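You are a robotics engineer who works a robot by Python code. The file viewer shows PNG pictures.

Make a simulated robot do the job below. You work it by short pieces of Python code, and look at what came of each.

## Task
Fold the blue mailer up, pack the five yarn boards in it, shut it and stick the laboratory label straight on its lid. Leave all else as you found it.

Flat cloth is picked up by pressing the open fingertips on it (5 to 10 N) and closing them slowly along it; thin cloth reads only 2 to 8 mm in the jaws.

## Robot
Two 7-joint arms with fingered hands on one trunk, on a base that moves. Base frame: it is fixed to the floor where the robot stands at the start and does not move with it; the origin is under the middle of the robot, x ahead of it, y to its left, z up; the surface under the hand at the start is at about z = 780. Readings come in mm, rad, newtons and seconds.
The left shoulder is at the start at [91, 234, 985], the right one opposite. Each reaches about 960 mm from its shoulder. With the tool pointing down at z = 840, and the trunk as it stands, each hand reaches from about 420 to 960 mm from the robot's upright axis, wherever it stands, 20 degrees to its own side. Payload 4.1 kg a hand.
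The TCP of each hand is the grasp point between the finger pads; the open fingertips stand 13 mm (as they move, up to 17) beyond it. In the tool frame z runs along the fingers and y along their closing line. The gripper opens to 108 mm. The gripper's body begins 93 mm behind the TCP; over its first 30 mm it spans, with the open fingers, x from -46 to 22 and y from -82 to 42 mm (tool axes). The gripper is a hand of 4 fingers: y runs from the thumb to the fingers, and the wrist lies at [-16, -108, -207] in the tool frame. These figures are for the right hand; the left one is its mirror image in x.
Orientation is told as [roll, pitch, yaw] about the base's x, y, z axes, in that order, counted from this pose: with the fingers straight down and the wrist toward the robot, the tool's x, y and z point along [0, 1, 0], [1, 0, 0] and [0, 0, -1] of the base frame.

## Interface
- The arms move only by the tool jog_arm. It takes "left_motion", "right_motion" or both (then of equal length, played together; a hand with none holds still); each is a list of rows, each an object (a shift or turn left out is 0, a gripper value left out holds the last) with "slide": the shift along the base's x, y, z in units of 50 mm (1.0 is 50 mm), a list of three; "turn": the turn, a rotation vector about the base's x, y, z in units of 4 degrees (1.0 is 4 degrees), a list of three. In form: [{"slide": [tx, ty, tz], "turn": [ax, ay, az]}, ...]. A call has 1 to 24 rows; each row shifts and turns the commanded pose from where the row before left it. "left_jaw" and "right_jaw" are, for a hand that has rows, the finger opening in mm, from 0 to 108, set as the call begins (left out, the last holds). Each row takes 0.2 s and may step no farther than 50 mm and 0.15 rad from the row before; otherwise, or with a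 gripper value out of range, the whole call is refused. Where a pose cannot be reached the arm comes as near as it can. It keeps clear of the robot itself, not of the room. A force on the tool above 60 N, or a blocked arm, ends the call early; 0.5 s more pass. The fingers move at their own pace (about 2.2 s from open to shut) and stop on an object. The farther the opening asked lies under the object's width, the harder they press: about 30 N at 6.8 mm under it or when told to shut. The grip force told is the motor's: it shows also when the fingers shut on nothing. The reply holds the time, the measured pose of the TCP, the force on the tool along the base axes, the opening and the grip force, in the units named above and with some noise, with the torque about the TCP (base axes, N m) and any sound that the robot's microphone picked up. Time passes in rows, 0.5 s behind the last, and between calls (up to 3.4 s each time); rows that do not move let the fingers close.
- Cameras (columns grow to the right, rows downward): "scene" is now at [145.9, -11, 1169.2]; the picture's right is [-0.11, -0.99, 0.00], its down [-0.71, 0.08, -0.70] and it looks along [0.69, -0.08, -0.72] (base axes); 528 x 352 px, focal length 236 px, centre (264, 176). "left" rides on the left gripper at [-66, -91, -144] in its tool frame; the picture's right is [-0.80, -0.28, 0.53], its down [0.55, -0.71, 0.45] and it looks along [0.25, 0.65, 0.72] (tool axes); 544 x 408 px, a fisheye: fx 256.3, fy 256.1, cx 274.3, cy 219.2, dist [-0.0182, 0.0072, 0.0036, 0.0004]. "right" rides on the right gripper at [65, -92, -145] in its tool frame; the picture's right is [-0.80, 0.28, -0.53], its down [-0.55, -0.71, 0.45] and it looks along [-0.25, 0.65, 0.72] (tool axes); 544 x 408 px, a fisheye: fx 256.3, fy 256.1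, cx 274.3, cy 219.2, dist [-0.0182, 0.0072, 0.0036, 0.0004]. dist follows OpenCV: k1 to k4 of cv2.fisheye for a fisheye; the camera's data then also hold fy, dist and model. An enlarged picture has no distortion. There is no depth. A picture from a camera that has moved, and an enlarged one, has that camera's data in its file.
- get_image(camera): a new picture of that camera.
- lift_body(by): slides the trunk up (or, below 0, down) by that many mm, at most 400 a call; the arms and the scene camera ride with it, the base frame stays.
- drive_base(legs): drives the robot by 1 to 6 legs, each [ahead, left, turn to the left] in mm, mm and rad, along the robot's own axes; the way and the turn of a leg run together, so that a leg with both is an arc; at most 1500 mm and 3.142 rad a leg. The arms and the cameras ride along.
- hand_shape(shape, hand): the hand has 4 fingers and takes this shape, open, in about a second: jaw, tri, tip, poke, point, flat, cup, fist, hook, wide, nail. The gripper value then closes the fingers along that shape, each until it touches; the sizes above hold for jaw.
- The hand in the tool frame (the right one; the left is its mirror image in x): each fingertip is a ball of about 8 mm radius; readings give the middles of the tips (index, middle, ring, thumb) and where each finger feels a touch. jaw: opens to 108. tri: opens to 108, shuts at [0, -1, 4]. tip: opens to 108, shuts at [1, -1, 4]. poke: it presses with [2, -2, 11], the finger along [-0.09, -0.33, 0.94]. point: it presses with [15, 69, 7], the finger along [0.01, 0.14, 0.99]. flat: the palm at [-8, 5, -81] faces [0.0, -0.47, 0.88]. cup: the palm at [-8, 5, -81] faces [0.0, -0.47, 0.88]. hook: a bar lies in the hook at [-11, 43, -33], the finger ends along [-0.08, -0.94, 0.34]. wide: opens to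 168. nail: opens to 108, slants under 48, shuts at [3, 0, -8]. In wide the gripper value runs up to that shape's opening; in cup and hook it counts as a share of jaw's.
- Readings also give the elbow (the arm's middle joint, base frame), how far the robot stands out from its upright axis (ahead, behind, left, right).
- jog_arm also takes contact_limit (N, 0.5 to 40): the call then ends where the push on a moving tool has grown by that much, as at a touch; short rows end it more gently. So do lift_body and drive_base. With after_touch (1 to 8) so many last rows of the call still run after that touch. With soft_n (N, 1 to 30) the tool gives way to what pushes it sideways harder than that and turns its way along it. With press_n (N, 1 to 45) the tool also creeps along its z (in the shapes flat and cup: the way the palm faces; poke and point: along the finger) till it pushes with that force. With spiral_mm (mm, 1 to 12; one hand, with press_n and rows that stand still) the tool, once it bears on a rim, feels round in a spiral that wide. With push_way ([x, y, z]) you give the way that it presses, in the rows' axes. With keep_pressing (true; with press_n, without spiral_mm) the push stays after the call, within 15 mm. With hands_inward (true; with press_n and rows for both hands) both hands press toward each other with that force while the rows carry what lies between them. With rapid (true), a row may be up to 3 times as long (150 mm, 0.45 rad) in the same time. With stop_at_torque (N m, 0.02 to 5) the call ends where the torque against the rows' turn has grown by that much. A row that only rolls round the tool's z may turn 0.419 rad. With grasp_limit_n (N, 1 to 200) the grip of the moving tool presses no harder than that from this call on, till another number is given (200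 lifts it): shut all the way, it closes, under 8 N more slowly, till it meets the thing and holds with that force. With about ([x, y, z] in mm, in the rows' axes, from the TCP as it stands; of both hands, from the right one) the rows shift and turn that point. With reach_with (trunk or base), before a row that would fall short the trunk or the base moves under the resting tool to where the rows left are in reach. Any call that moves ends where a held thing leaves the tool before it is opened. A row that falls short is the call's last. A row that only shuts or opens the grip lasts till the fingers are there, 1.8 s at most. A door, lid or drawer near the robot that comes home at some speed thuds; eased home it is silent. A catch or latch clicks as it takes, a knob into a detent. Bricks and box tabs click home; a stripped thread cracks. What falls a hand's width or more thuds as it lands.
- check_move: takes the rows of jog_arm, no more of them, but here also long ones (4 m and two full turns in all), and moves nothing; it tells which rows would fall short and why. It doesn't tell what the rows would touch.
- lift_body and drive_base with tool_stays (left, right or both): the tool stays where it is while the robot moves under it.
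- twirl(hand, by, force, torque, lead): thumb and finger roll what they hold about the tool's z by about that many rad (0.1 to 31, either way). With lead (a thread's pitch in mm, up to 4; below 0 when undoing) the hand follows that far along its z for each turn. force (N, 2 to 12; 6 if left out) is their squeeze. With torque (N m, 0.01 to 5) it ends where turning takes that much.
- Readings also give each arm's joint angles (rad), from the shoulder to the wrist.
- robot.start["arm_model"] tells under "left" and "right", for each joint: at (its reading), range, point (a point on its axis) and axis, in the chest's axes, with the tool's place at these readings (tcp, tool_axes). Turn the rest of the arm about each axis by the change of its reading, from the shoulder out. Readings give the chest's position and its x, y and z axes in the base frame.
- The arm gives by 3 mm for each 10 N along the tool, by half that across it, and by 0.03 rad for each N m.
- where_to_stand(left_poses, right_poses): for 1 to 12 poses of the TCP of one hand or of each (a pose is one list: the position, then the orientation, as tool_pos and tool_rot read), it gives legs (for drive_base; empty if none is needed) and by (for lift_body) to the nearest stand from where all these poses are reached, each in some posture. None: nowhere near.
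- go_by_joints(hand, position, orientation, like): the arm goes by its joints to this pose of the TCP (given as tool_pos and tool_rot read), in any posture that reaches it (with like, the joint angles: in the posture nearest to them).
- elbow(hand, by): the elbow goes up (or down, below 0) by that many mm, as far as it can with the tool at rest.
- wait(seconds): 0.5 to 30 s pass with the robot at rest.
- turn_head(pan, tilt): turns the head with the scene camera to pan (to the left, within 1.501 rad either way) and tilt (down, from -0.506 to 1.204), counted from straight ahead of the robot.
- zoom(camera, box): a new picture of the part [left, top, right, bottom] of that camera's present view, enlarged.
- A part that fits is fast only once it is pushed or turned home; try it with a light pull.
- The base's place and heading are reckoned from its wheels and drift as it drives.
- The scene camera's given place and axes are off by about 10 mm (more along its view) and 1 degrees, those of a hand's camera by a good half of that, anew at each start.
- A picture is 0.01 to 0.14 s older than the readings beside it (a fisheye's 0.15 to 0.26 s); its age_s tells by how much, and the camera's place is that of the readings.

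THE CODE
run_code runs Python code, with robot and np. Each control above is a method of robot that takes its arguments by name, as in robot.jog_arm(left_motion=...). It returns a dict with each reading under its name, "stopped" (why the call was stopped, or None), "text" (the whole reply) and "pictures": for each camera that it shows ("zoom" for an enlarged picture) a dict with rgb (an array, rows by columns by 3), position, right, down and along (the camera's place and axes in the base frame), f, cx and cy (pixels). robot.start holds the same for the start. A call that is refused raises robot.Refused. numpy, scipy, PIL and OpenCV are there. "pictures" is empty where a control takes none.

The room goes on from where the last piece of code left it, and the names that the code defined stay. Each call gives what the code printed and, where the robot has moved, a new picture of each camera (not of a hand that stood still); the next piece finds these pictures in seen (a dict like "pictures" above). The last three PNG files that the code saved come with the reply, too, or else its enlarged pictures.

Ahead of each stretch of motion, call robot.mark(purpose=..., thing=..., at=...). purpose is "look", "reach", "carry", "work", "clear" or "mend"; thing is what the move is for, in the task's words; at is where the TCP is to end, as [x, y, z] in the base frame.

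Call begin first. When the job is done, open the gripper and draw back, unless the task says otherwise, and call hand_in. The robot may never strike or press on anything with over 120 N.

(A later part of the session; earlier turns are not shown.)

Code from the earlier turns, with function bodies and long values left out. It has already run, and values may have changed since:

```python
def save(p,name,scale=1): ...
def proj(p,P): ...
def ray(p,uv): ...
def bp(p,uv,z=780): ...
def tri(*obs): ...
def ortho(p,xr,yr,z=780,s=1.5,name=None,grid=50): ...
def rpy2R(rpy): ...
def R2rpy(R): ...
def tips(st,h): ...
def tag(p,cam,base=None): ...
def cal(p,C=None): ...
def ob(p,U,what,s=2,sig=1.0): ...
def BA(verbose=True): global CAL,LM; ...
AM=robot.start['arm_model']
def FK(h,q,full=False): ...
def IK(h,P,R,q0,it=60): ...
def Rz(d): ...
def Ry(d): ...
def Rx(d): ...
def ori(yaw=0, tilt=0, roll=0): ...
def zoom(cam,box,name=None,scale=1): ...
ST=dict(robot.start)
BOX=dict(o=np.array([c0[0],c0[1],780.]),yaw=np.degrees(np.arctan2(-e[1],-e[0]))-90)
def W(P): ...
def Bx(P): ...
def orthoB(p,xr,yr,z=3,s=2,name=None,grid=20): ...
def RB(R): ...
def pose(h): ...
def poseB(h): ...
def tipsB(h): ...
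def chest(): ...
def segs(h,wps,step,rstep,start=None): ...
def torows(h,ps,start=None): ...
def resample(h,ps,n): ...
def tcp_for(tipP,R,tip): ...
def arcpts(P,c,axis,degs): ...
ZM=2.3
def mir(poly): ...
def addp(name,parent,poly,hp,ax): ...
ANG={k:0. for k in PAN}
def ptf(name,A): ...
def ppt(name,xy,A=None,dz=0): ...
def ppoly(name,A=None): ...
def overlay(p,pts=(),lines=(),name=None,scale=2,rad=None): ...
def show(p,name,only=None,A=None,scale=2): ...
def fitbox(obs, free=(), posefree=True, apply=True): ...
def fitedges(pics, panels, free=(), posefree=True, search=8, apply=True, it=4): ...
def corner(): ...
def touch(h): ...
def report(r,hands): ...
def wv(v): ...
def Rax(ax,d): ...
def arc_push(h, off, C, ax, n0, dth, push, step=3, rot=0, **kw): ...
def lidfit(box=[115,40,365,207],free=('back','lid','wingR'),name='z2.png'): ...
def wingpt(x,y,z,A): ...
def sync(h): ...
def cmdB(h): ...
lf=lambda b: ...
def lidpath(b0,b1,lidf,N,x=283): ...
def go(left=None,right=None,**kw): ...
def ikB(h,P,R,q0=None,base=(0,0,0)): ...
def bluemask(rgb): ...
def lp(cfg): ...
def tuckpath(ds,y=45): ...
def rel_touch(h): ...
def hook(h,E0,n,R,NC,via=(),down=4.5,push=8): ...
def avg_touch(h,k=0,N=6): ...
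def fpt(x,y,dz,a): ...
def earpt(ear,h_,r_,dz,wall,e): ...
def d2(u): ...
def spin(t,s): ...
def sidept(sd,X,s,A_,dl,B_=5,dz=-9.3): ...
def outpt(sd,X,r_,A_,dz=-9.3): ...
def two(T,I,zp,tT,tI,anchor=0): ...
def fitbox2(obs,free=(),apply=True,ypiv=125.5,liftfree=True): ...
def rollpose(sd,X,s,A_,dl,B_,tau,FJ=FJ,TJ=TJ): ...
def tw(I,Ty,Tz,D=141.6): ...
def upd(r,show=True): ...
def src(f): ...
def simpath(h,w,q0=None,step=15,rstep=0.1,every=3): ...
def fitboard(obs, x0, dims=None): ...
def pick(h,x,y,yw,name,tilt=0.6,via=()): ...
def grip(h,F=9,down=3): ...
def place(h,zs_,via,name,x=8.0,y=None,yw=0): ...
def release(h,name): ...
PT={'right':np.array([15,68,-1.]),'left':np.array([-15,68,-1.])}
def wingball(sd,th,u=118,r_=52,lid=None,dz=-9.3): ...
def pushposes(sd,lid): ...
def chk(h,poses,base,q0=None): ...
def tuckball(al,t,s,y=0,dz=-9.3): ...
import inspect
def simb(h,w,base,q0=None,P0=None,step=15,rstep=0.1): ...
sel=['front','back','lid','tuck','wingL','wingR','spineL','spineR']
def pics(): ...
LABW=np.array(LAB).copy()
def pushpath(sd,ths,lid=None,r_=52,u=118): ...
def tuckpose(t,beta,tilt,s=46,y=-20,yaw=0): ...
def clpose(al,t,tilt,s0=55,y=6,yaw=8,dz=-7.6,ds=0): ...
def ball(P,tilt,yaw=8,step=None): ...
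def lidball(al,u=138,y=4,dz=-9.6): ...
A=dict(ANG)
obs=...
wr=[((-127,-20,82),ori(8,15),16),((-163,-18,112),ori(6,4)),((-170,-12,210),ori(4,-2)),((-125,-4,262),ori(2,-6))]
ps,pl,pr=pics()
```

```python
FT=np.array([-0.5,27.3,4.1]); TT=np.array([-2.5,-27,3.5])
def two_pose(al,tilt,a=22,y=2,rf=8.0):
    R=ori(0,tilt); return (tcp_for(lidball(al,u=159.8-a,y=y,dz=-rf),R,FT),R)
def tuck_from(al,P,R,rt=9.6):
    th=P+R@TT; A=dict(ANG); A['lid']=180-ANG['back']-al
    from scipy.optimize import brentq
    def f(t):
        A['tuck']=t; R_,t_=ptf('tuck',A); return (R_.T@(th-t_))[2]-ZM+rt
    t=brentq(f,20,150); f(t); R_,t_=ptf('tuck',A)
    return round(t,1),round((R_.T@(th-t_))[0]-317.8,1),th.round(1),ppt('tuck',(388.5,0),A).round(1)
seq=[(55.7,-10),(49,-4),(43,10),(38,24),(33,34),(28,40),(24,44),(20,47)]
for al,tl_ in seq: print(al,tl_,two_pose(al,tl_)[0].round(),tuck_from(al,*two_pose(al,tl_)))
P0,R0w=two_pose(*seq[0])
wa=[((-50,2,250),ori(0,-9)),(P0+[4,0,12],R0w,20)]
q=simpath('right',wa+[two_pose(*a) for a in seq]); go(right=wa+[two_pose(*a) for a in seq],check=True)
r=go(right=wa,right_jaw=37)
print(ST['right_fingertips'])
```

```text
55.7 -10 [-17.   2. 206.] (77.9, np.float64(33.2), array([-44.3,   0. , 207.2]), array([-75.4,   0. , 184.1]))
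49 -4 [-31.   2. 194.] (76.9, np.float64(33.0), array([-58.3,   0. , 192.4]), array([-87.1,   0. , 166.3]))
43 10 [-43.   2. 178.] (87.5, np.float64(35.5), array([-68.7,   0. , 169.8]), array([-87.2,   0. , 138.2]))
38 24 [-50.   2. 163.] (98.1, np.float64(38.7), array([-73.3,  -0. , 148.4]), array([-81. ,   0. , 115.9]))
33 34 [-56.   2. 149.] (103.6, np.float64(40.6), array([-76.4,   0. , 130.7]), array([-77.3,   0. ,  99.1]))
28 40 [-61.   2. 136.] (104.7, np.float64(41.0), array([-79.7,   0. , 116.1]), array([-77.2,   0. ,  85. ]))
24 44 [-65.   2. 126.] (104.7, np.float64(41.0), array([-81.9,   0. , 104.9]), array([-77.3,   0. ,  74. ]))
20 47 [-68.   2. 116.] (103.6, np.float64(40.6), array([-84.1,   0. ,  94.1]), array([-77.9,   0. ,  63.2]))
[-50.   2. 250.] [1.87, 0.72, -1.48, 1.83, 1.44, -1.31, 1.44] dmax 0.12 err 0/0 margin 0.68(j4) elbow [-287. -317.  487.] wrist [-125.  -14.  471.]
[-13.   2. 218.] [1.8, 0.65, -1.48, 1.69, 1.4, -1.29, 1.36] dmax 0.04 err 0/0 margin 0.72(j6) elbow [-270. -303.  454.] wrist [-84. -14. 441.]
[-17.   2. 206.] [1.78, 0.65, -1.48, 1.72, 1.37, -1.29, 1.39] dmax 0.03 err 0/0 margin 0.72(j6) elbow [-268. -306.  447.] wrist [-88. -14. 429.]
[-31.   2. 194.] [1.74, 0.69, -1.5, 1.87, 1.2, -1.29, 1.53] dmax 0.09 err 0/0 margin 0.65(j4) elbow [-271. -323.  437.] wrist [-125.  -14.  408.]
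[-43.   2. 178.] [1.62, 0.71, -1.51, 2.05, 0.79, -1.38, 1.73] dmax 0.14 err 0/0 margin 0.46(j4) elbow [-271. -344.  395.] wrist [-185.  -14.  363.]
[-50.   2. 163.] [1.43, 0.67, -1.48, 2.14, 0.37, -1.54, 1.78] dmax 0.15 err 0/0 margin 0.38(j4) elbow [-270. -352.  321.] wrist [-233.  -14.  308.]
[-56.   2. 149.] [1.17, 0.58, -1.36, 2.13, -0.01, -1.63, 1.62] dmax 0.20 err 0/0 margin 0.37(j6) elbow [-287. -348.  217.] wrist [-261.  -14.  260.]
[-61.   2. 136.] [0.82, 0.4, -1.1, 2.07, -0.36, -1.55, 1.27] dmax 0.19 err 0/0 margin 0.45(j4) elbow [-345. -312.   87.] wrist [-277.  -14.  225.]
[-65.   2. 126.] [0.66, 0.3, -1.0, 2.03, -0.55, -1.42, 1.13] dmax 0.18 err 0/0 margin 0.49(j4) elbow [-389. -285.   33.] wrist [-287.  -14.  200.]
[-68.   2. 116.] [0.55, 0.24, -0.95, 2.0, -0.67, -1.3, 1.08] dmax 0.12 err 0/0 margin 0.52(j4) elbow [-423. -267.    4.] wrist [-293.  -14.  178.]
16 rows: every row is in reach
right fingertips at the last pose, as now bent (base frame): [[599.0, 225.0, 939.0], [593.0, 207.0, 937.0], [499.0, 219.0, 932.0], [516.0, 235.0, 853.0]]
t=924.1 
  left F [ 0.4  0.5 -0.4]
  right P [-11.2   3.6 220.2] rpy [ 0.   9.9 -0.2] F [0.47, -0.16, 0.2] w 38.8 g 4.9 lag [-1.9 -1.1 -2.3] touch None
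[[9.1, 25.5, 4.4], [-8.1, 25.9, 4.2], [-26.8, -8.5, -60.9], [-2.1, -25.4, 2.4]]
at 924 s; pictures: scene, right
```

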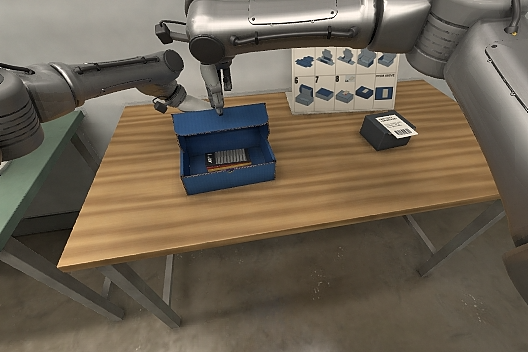

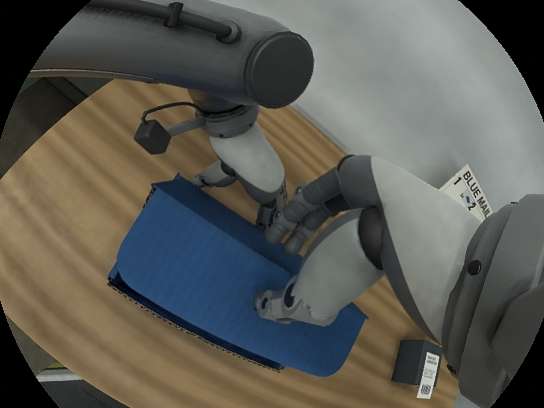

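```python
robot.mark(purpose='work',thing='lid of the blue mailer',at=W(two_pose(0,15)[0]).tolist())
seq=[(55.7,-10),(49,-4),(43,10),(38,23),(33,33),(31,35.5)]
r=go(right=[two_pose(*a) for a in seq],step=9,rstep=0.1,hold=2)
print(ST['right_fingertips'],tipsB('right'),touch('left'))
ps,pl,pr=pics()
A=dict(ANG); A['lid']=180-ANG['back']-31; A['tuck']=103
show(ps,'s.png',only=sel,A=A); show(pl,'l.png',only=sel,A=A); show(pr,'r.png',only=sel,A=A)
```

```text
t=927.4 
  left F [1.4 0.7 0.7]
  right P [-57.5   3.4 144.9] rpy [  0.5 -35.5  -0.1] F [-2.86, -0.91, 2.19] w 37.3 g 0.1 lag [-1.  -0.9 -0.8] touch [None, None, None, [-71.0, 1.6, 124.4]]
[[8.7, 26.2, 4.4], [-9.2, 26.9, 3.8], [-27.1, -8.4, -58.7], [-1.7, -25.4, 2.5]] [[-33.6  12.1 156.6]
 [-33.3  -5.8 157.3]
 [-98.3 -24.2 187.6]
 [-76.7   1.8 128.1]] [[82.8, -11.9, 71.1], None, None, [81.8, 95.2, 76.5]]
at 927 s; pictures: scene, right, s.png, l.png, r.png
```

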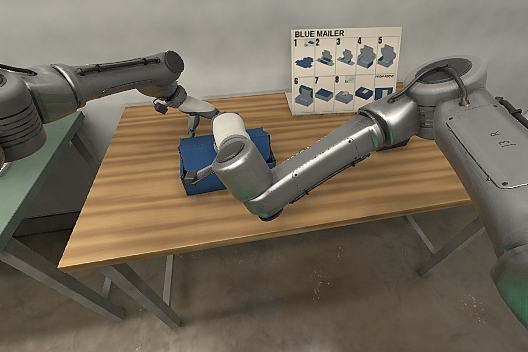

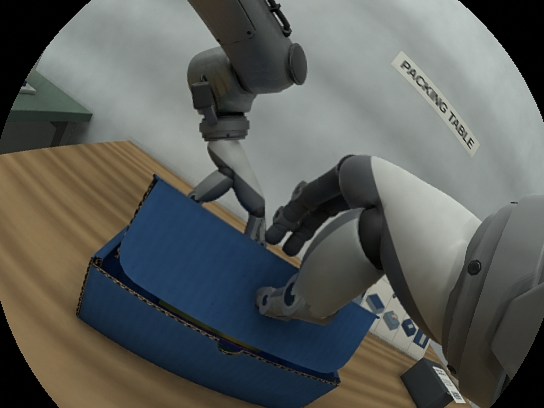

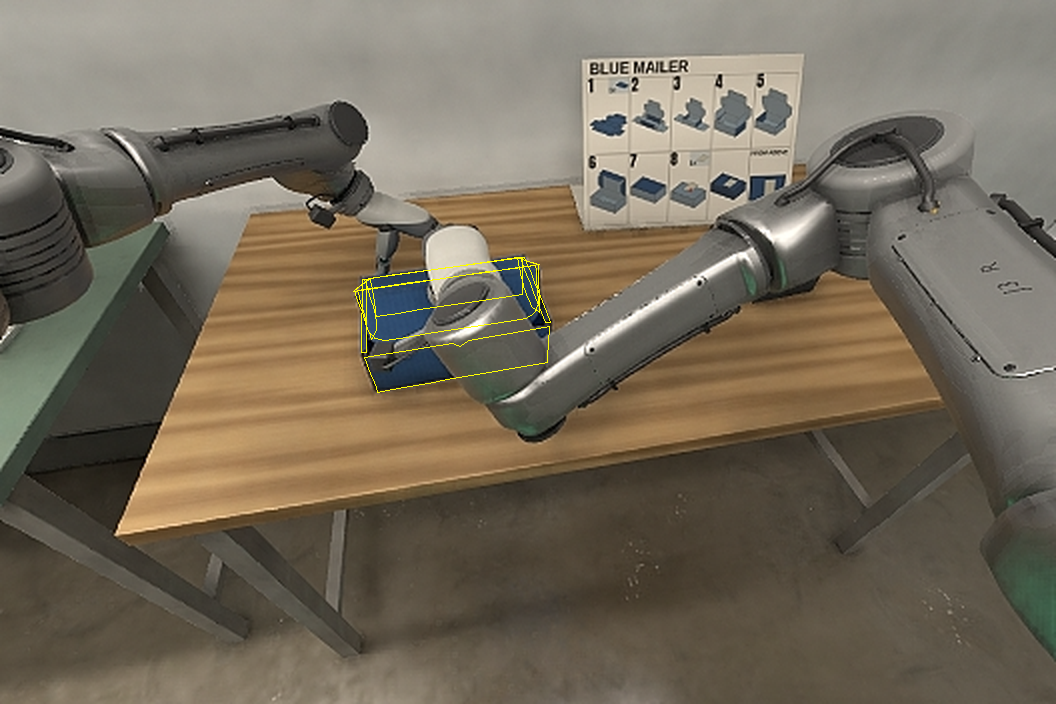

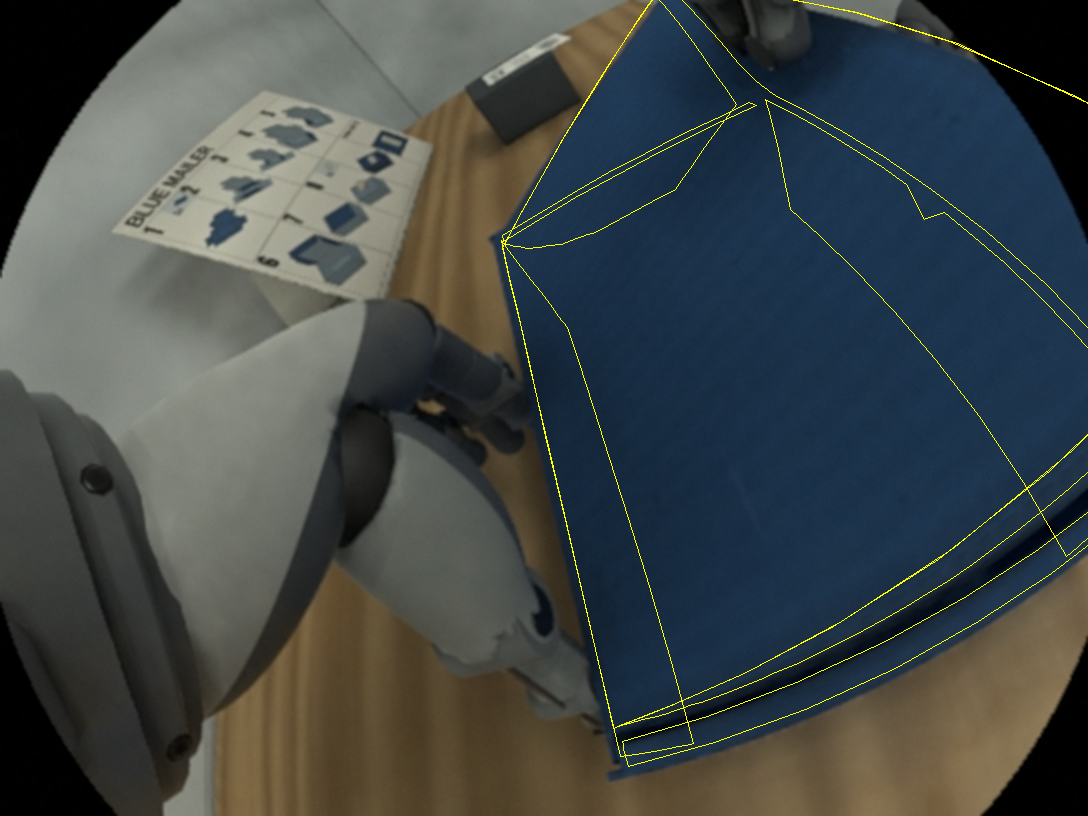

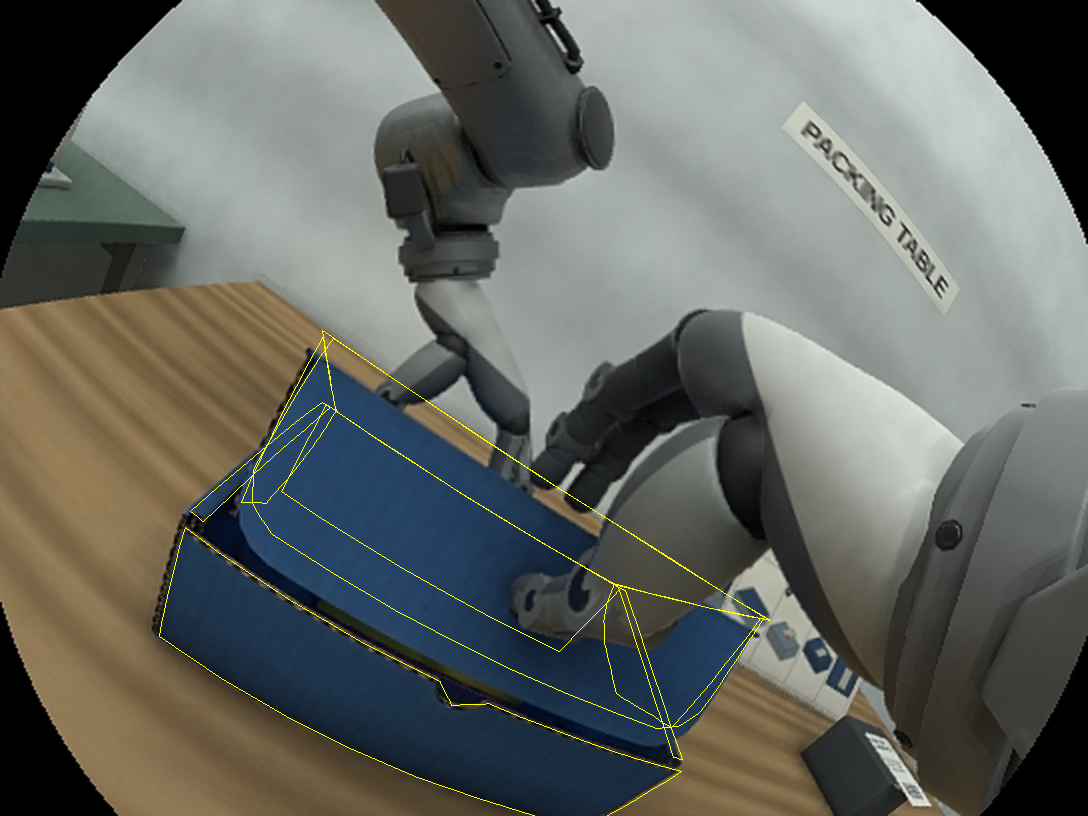

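```python
ANG['lid']=180-ANG['back']-29; ANG['tuck']=101
obs=[(pr,(314,353),'lid',(317.8,114.5)),(pr,(245,540),'tuck',(383,104)),(pr,(240,513),'tuck',(372,109.5)),(pr,(678,739),'tuck',(383,-104)),(pr,(652,745),'tuck',(388.5,-92)),(pr,(754,626),'lid',(317.8,-114.5)),
(pr,(184,524),'front',(-158.3,122.3)),(pr,(681,770),'front',(-158.3,-122.3)),(pr,(450,707),'front',(-148,0)),(pr,(157,633),'front',(-81.5,122.3)),(ps,(357,296),'lid',(317.8,114.5)),(ps,(376,391),'front',(-81.5,122.3))]
fitbox2(obs,free=['lid','tuck'],liftfree=False,apply=True)
Hh=ppt('lid',(158,0)); Tt=ppt('tuck',(388.5,0),dz=-1.6); Fw=ppt('front',(-158.3,0),dz=1.6)
print('alpha',180-ANG['back']-ANG['lid'],'tip',Tt,'wall',Fw,np.linalg.norm(Tt-Hh),np.linalg.norm(Fw-Hh))
R_,t_=ptf('tuck',ANG); print('thumb in tuck',R_.T@(tipsB('right')[3]-t_)-[317.8,0,ZM]); R_,t_=ptf('lid',ANG); print('finger in lid',R_.T@(tipsB('right')[0]-t_)-[158,0,ZM])
show(pr,'r.png',only=sel)
```

```text
shift [2.13, 0.63, 1.28] lift -0.00 {'lid': 61.2, 'tuck': 95.1} res [2.8, 6.0, 9.2, 1.3, 0.3, 4.3, 3.6, 2.6, 3.3, 3.4, 1.4, 1.6]
alpha 27.84134324371088 tip [-90.    0.   88.8] wall [-85.5   0.   79. ] 170.4135818037343 165.65983516520515
thumb in tuck [30.2  2.9 -6.5]
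finger in lid [138.6  12.3 -14.8]
at 927 s; pictures: r.png
```

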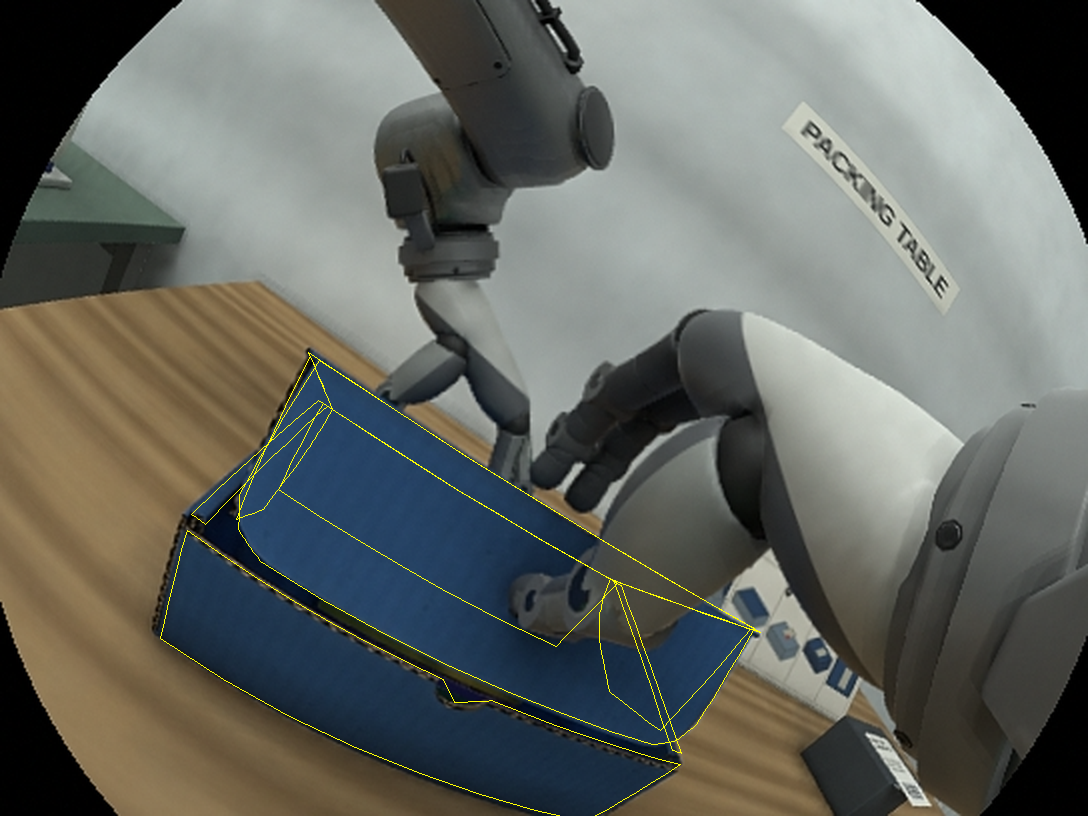

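```python
TT=np.array([-1.7,-25.4,2.5]); FT=np.array([-0.3,26.5,4.1])
def thp(x,z,tilt=35.5,yaw=-0.7):
    R=ori(yaw,tilt); return (tcp_for((x,2.5,z),R,TT),R)
print(tipsB('right')[3], cmdB('right')[0]+cmdB('right')[1]@TT)
r=go(right=[thp(-75,128)+(2,)],hold=1)
ps,pl,pr=pics(); save(pr,'r0.png',2)
r=go(right=[thp(-77.5,117),thp(-79.5,107),thp(-80.5,101)],step=5,contact_limit=5)
print(tipsB('right'),touch('left'))
ps,pl,pr=pics()
A=dict(ANG); A['lid']=180-ANG['back']-18; A['tuck']=103
show(ps,'s.png',only=sel,A=A); show(pr,'r.png',only=sel,A=A)
```

```text
[-78.8   2.9 128.1] [-79.8   2.  127.3]
t=928.5 
  left F [ 1.7 -0.7  0.7]
  right P [-55.7   4.2 147. ] rpy [  0.5 -35.2  -1. ] F [-3.34, -0.69, 1.2] w 37.9 g 0.0 lag [-0.  -0.3 -2.2] touch [None, None, None, [-70.1, 2.4, 127.5]]
t=930.6 
  left F [ 2.7 -0.7  1. ]
  right P [-60.9   5.6 118.9] rpy [  0.6 -35.2  -1. ] F [-3.78, 0.43, 2.3] w 37.3 g 0.0 lag [-0.3 -1.6 -1.1] touch [None, None, None, [-74.8, 4.4, 100.5]]
[[ -36.9   13.9  130.5]
 [ -36.8   -4.   131.2]
 [-101.9  -21.4  161.8]
 [ -81.2    4.   100.7]] [[82.1, -17.1, 72.2], None, None, [83.6, 93.9, 76.9]]
at 931 s; pictures: scene, right, left, r0.png, s.png, r.png
```

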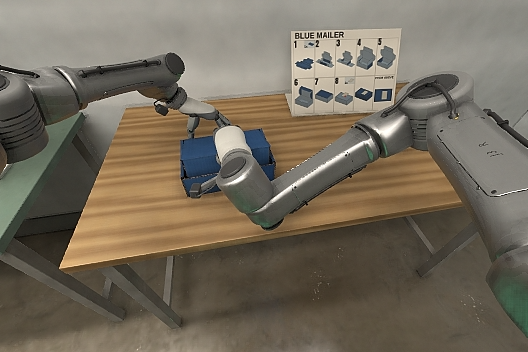

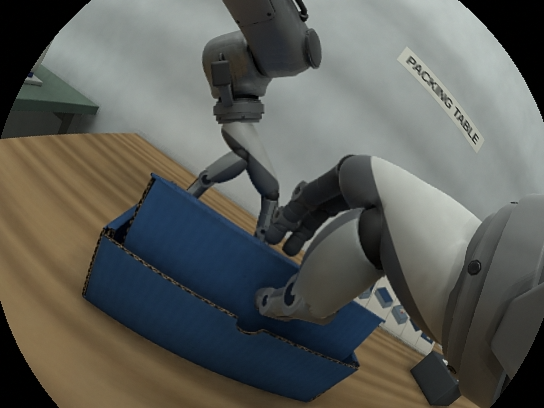

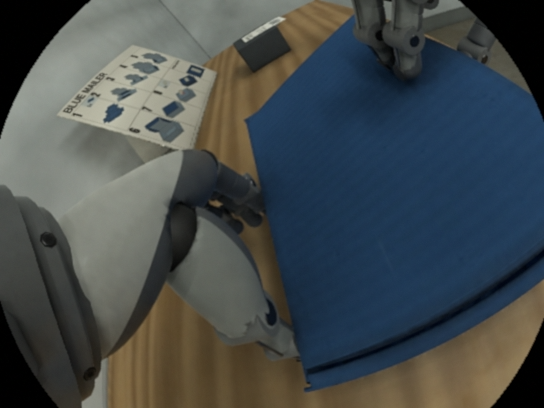

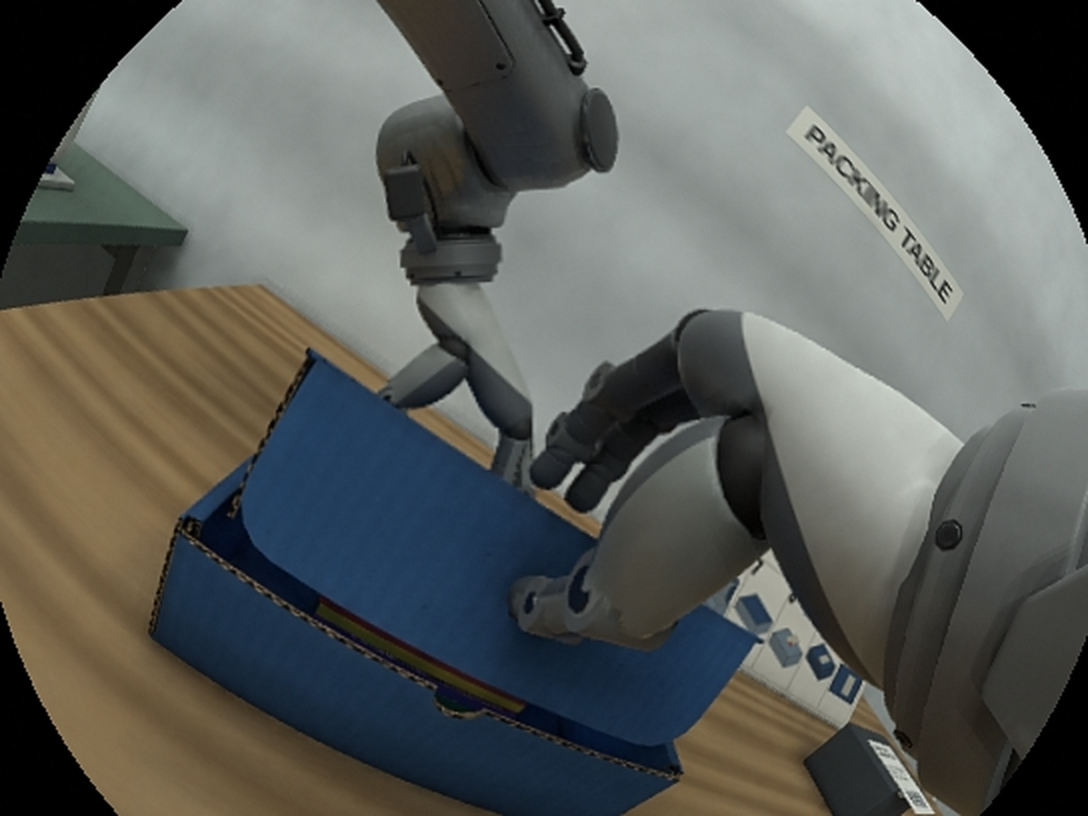

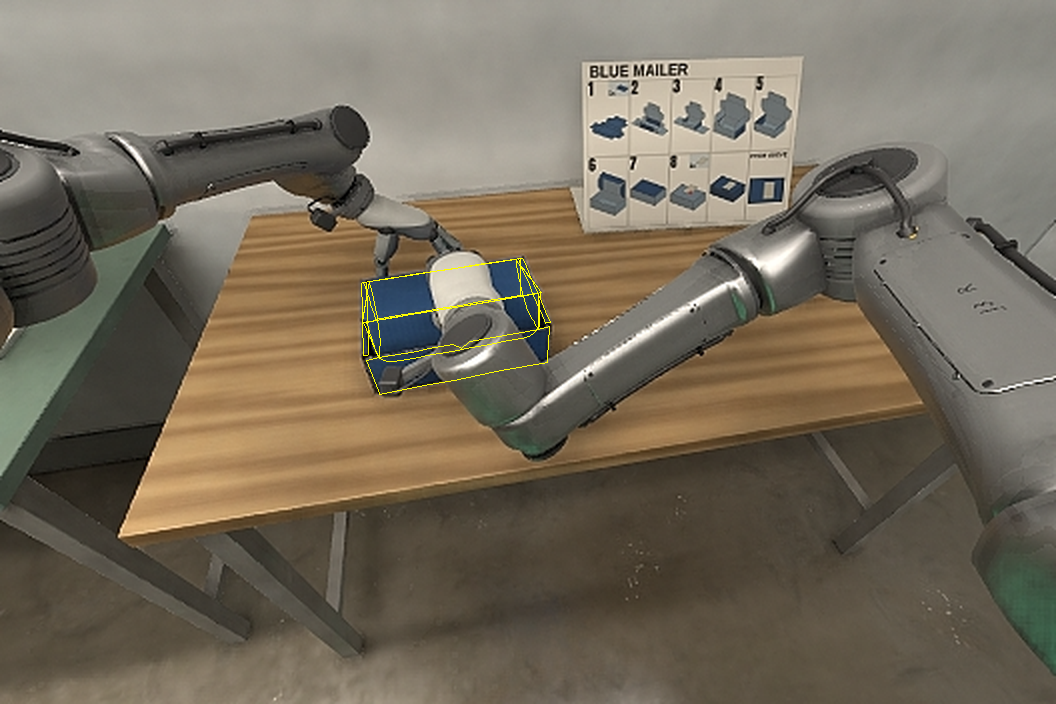

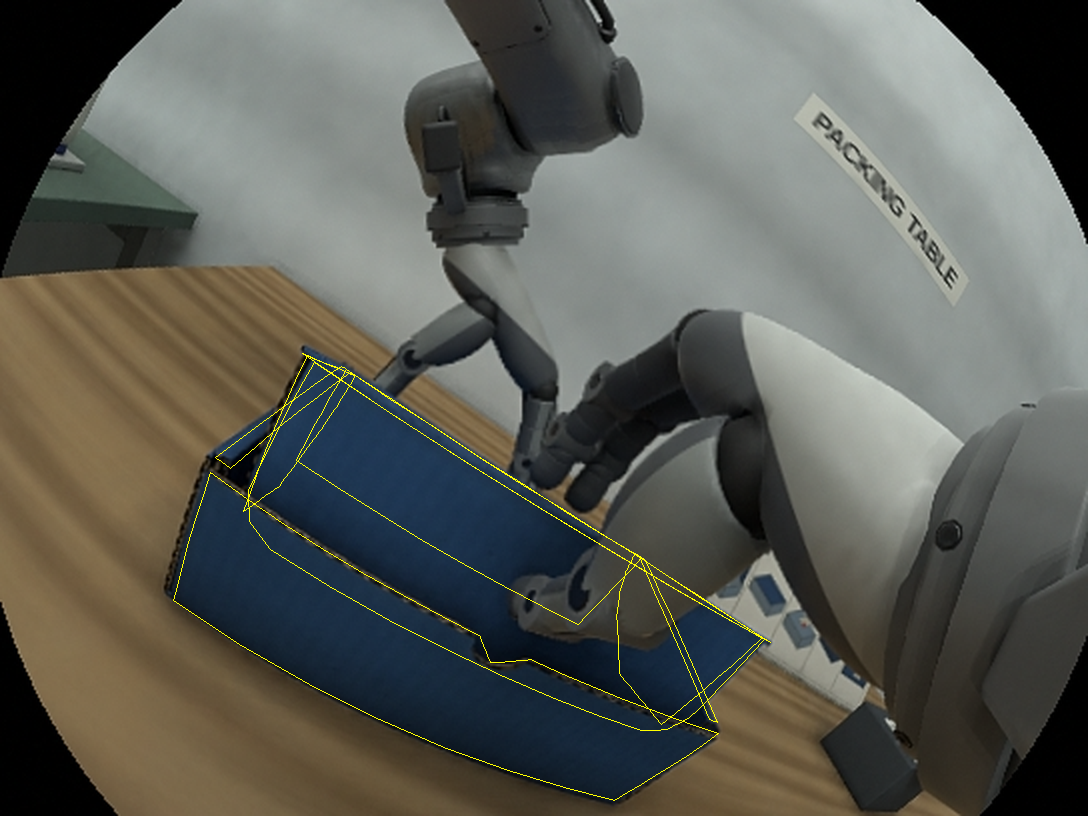

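```python
def tp2(al,tilt,rf=8.5): return two_pose(al,tilt,a=32,y=3,rf=rf)
seq=[(17,34),(14,27),(10,18),(5,10),(0.6,5)]
for a in seq: P,R=tp2(*a); print(a,(P+R@FT).round(1),(P+R@TT).round(1))
r=go(right=[tp2(*a) for a in seq],step=5,rstep=0.07,contact_limit=12,hold=3)
print(tipsB('right'),touch('left'))
ps,pl,pr=pics()
A=dict(ANG); A['lid']=180-ANG['back']-0; A['tuck']=90
show(ps,'s.png',only=['lid','front'],A=A); show(pl,'l.png',only=['lid','front'],A=A); show(pr,'r.png',only=['lid','front'],A=A)
```

```text
(17, 34) [-39.6   3.  124.3] [-83.5   1.6  96.6]
(14, 27) [-41.8   3.  118. ] [-88.8   1.6  95.8]
(10, 18) [-44.2   3.  109.4] [-94.1   1.6  94.8]
(5, 10) [-46.4   3.   98.4] [-97.8   1.6  91. ]
(0.6, 5) [-47.5   3.   88.6] [-99.4   1.6  85.7]
t=935.8 
  left F [-0.2 -0.4  0.4]
  right P [-71.8   4.5  92. ] rpy [-0.1 -4.9 -0.2] F [0.4, 0.33, 1.11] w 38.3 g 0.1 lag [-2.5 -1.2 -1.6] touch [[-43.8, 18.2, 81.1], [-46.3, -10.1, 81.6], None, None]
[[-45.3  13.2  89.9]
 [-44.7  -4.8  90.5]
 [-85.3 -22.5 149.8]
 [-98.4   2.6  86.5]] None
at 936 s; pictures: scene, right, left, s.png, l.png, r.png
```

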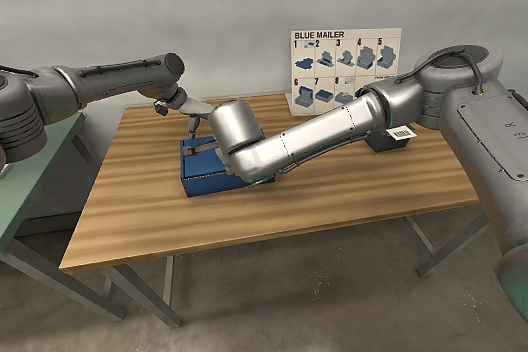

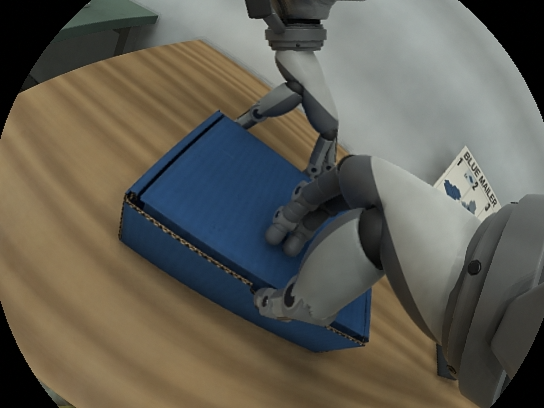

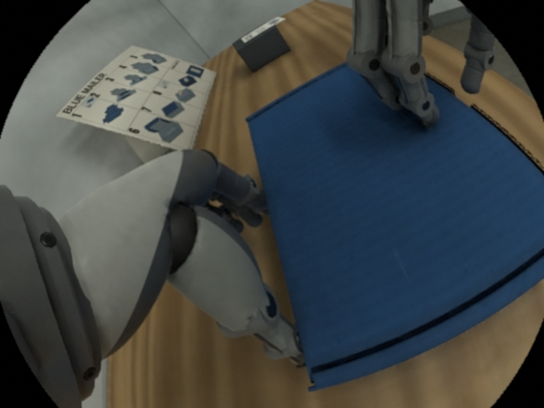

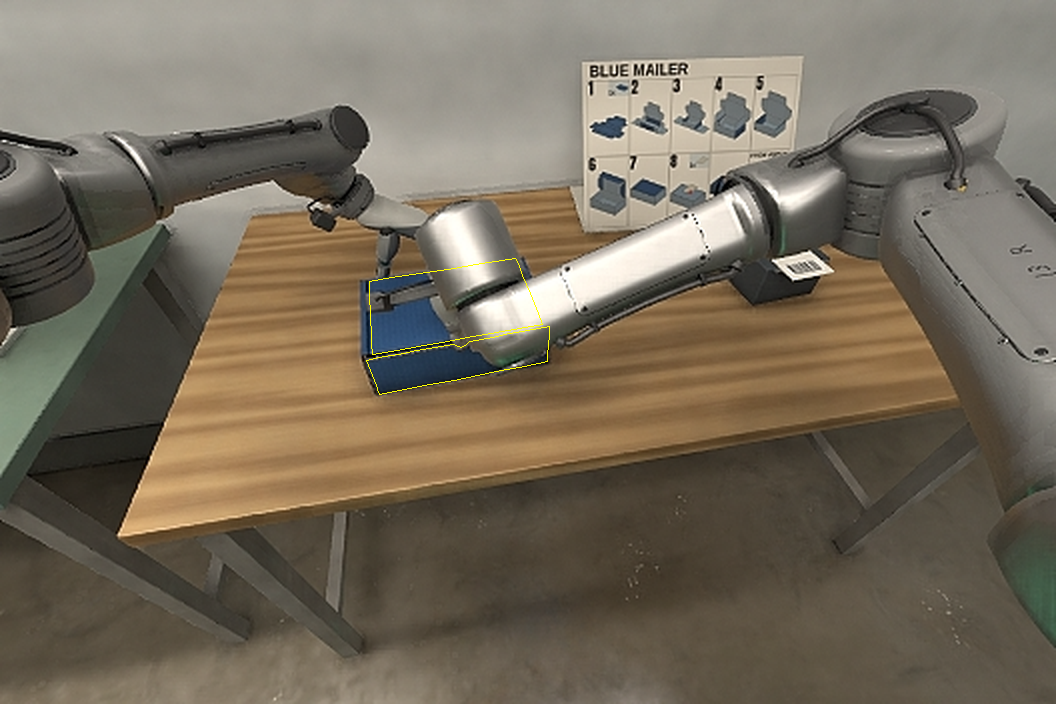

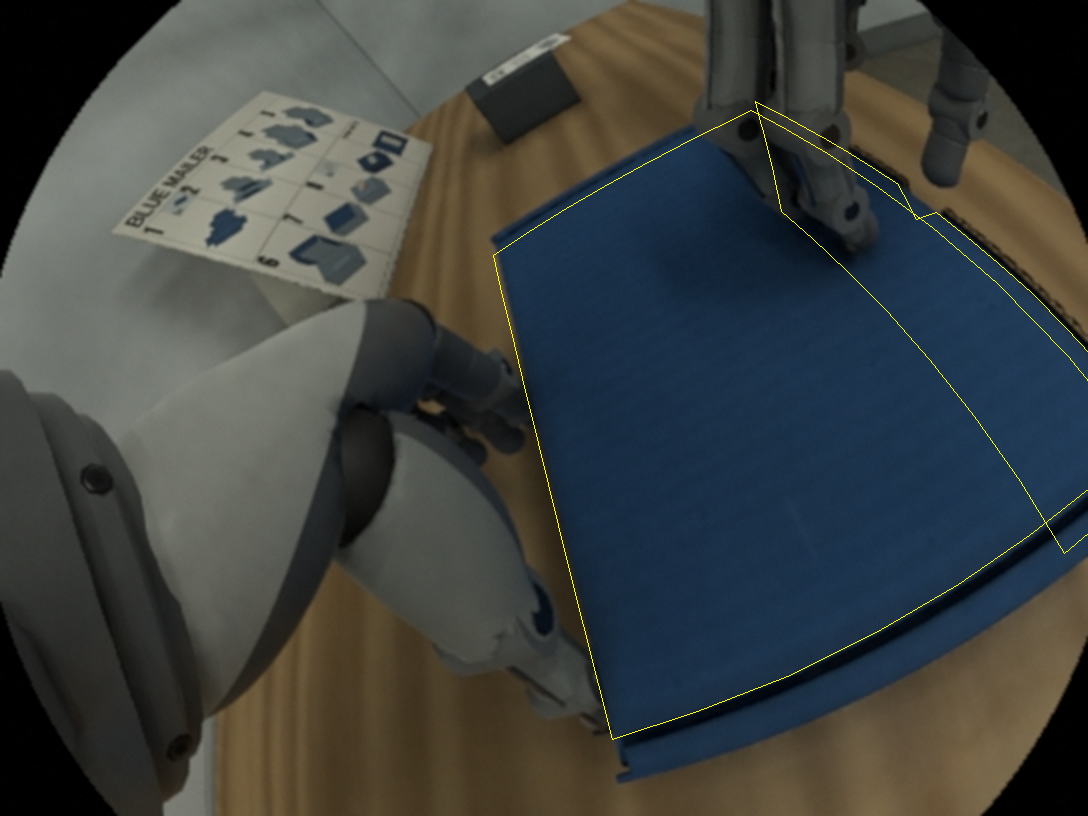

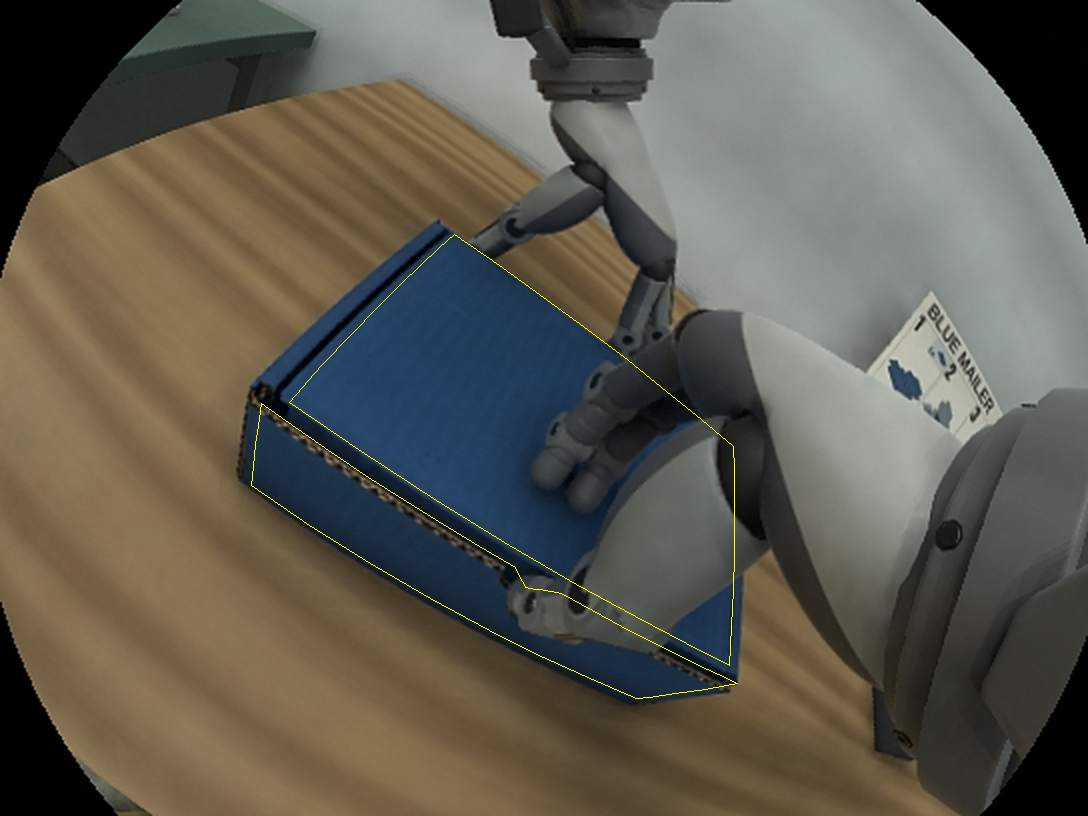

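```python
Pc,Rc=cmdB('right')
r=go(right=[(Pc-[0,0,6],Rc,1.5)],contact_limit=6,hold=2)
print(tipsB('right'))
robot.mark(purpose='clear',thing='lid of the blue mailer',at=W(Pc+[0,0,12]).tolist())
r=go(right=[(Pc+[0,0,12],Rc,3)],hold=2)
print(tipsB('right'),touch('left'))
ps,pl,pr=pics()
show(pl,'l.png',only=['lid','front'],A=A); save(pr,'r.png',2)
```

```text
t=937.2 
  left F [ 0.   0.3 -0.1]
  right P [-72.1   4.   87.8] rpy [-0.1 -5.  -0.2] F [0.23, -0.42, 3.66] w 38.0 g 0.0 lag [-2.2 -0.7 -3.4] touch [None, [-46.7, -9.4, 77.0], None, None]
[[-45.6  12.6  85.7]
 [-46.3  -5.5  85.9]
 [-85.7 -23.  145.6]
 [-98.8   2.1  82.3]]
t=938.9 
  left F [-0.2 -0.5  0.2]
  right P [-72.2   3.1 102.3] rpy [ 0.1 -4.8 -0.2] F [-0.06, -0.23, -0.13] w 38.8 g 0.1 lag [-2.1  0.2  0.1] touch None
[[-45.7  11.7 100.1]
 [-44.8  -5.8 100.2]
 [-85.5 -24.1 160.1]
 [-98.8   1.1  96.8]] None
at 939 s; pictures: scene, right, l.png, r.png
```

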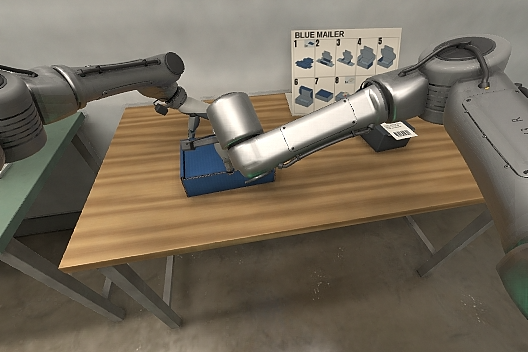

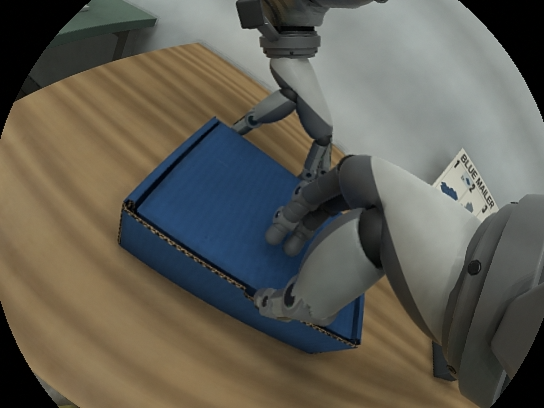

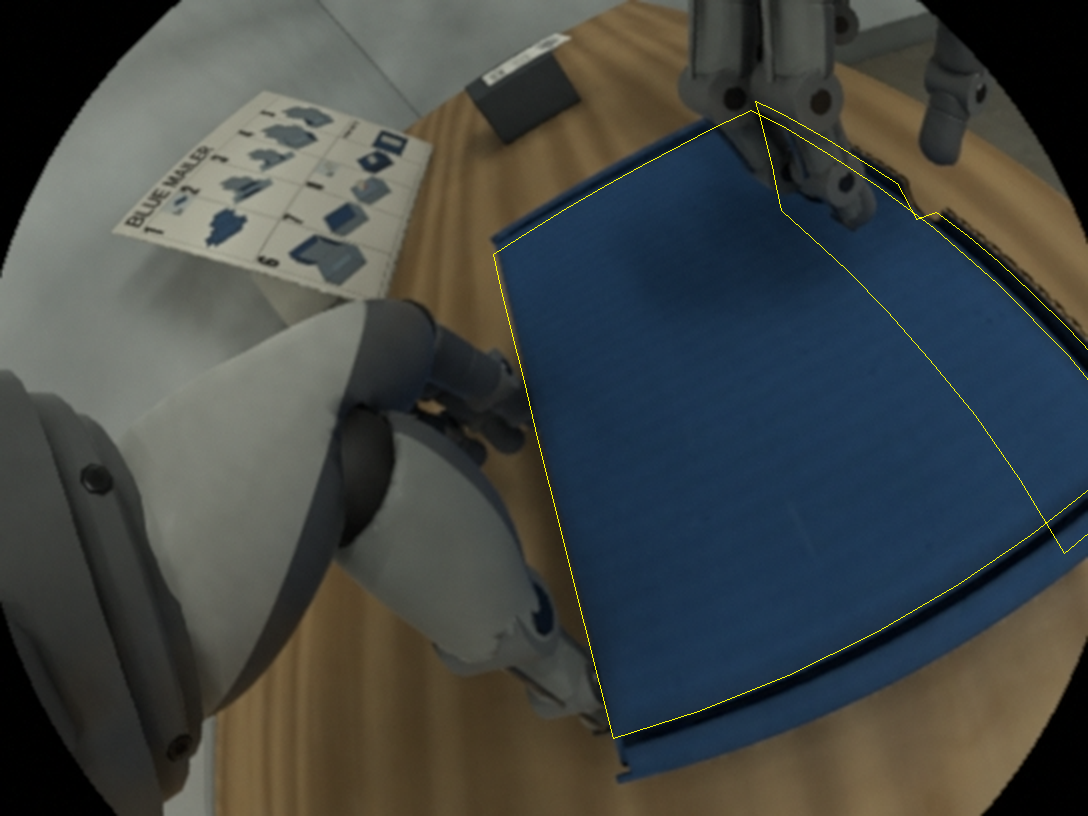

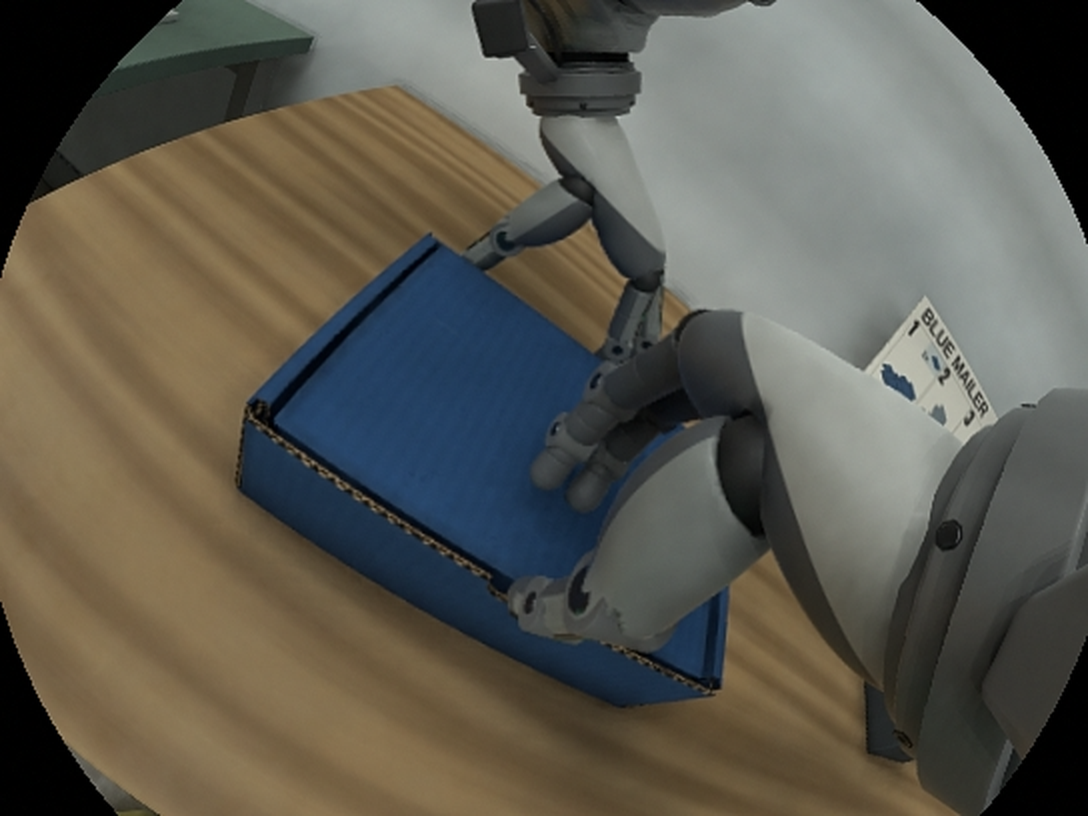

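```python
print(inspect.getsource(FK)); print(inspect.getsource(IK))
print({k:(np.round(v,2).tolist() if not isinstance(v,str) else v) for k,v in AM['right'].items()})
print(Bx(LABW), BOX, Bx(ST['chest position']))
```

```text
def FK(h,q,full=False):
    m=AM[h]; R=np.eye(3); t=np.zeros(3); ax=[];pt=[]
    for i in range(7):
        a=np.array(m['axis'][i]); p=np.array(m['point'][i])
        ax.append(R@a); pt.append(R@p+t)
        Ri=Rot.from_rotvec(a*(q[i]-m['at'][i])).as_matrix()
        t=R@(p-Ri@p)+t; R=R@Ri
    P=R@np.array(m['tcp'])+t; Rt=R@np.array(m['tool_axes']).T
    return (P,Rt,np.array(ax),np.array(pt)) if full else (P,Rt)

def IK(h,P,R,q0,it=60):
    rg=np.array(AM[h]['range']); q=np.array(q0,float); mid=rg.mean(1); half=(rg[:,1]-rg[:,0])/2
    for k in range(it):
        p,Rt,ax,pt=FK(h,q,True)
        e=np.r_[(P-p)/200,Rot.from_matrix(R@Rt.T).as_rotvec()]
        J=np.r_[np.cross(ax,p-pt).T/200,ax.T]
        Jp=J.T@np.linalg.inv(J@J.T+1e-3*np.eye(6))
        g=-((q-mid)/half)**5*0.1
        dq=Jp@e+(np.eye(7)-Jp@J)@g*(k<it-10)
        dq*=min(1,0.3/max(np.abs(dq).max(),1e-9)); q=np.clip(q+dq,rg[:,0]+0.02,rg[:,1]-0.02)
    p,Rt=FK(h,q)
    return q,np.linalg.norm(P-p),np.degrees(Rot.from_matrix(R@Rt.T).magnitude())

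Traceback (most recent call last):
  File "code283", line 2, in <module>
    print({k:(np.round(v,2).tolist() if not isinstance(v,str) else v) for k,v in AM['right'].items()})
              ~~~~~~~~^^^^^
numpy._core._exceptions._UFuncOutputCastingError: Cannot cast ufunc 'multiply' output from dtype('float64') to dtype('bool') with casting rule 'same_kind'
at 939 s; pictures: none, as the robot has not moved
```

```python
for k,v in AM['right'].items(): print(k,v)
print(Bx(LABW), BOX, Bx(ST['chest position']))
def armpts(h,q=None,base=(0,0,0)):
    cp,cR=chest(); cp=cp+cR@np.array(base,float); P,R,ax,pt=FK(h,ST[h+'_joint angles'] if q is None else q,True)
    return pt@cR.T+cp,ax@cR.T
pts=[];lines=[]
for h in ('left','right'):
    pt,ax=armpts(h); print(h,Bx(pt).round(),(ax@Rz(BOX['yaw'])).round(2))
    for k in (-100,-50,0,50,100): pts.append(pt[5]+k*ax[5])
    lines+= [[pt[5]-100*ax[5],pt[5]+100*ax[5]],[pt[3],pt[4],pt[5],pt[6],pose(h)[0]]]
overlay(cal(ps),pts=pts,lines=lines,name='s.png',scale=2)
overlay(cal(pr),pts=pts,lines=lines,name='r.png',scale=2)
```

```text
at [1.38003, 1.30219, -0.62238, 1.59383, -1.76924, 1.65318, -2.58466]
range [[-1.15192, 2.96706], [-0.40143, 2.56563], [-2.56563, 2.56563], [0.03491, 2.51327], [-2.86234, 2.86234], [-2.00713, 2.00713], [-3.00197, 3.00197]]
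point [[65.9, -165.2, 0.7], [87.1, -233.6, 17.6], [147.8, -329.5, 35.3], [309.3, -537.3, 95.1], [392.1, -507.5, 161.5], [504.2, -333.8, 270.6], [537.6, -333.8, 226.9]]
axis [[-0.0013, -0.9552, 0.296], [-0.1855, -0.2906, -0.9387], [0.528, -0.8351, 0.1542], [-0.5652, -0.21, 0.7978], [0.6216, 0.5275, 0.5791], [-0.4204, 0.8485, -0.3216], [0.6077, 0.0, -0.7942]]
slides [False, False, False, False, False, False, False]
tcp [613.9, -317.6, 64.4]
tool_axes [[-0.0006, 1.0, -0.0004], [1.0, 0.0006, 0.0073], [0.0073, -0.0004, -1.0]]
[[  32.7 -505.8   79.8]
 [  34.2 -581.1   79.8]
 [ -79.4 -584.    78.9]
 [ -80.7 -509.2   78.2]] {'o': array([618.2, 206.8, 780. ]), 'yaw': np.float64(-16.690168714481235)} [-682.3   62.1  321.2]
left [[-595.  218.  321.]
 [-565.  282.  341.]
 [-452.  301.  346.]
 [-182.  314.  350.]
 [ -86.  262.  336.]
 [ 106.  152.  260.]
 [ 107.  118.  217.]] [[-0.1 -0.9 -0.3]
 [ 0.  -0.3  0.9]
 [-1.  -0.2 -0.1]
 [ 0.   0.3 -1. ]
 [-0.7  0.7  0.2]
 [-0.5 -0.7  0.5]
 [-0.   0.6  0.8]]
right [[-638. -110.  322.]
 [-626. -180.  342.]
 [-526. -236.  351.]
 [-277. -340.  364.]
 [-247. -240.  329.]
 [-202.  -12.  302.]
 [-165.  -12.  261.]] [[-0.1 -0.9  0.3]
 [-0.1 -0.3 -0.9]
 [ 0.9 -0.5  0.1]
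 [ 0.1  0.3  0.9]
 [-0.   0.9 -0.3]
 [ 0.7  0.2  0.7]
 [ 0.7 -0.  -0.7]]
at 939 s; pictures: s.png, r.png
```

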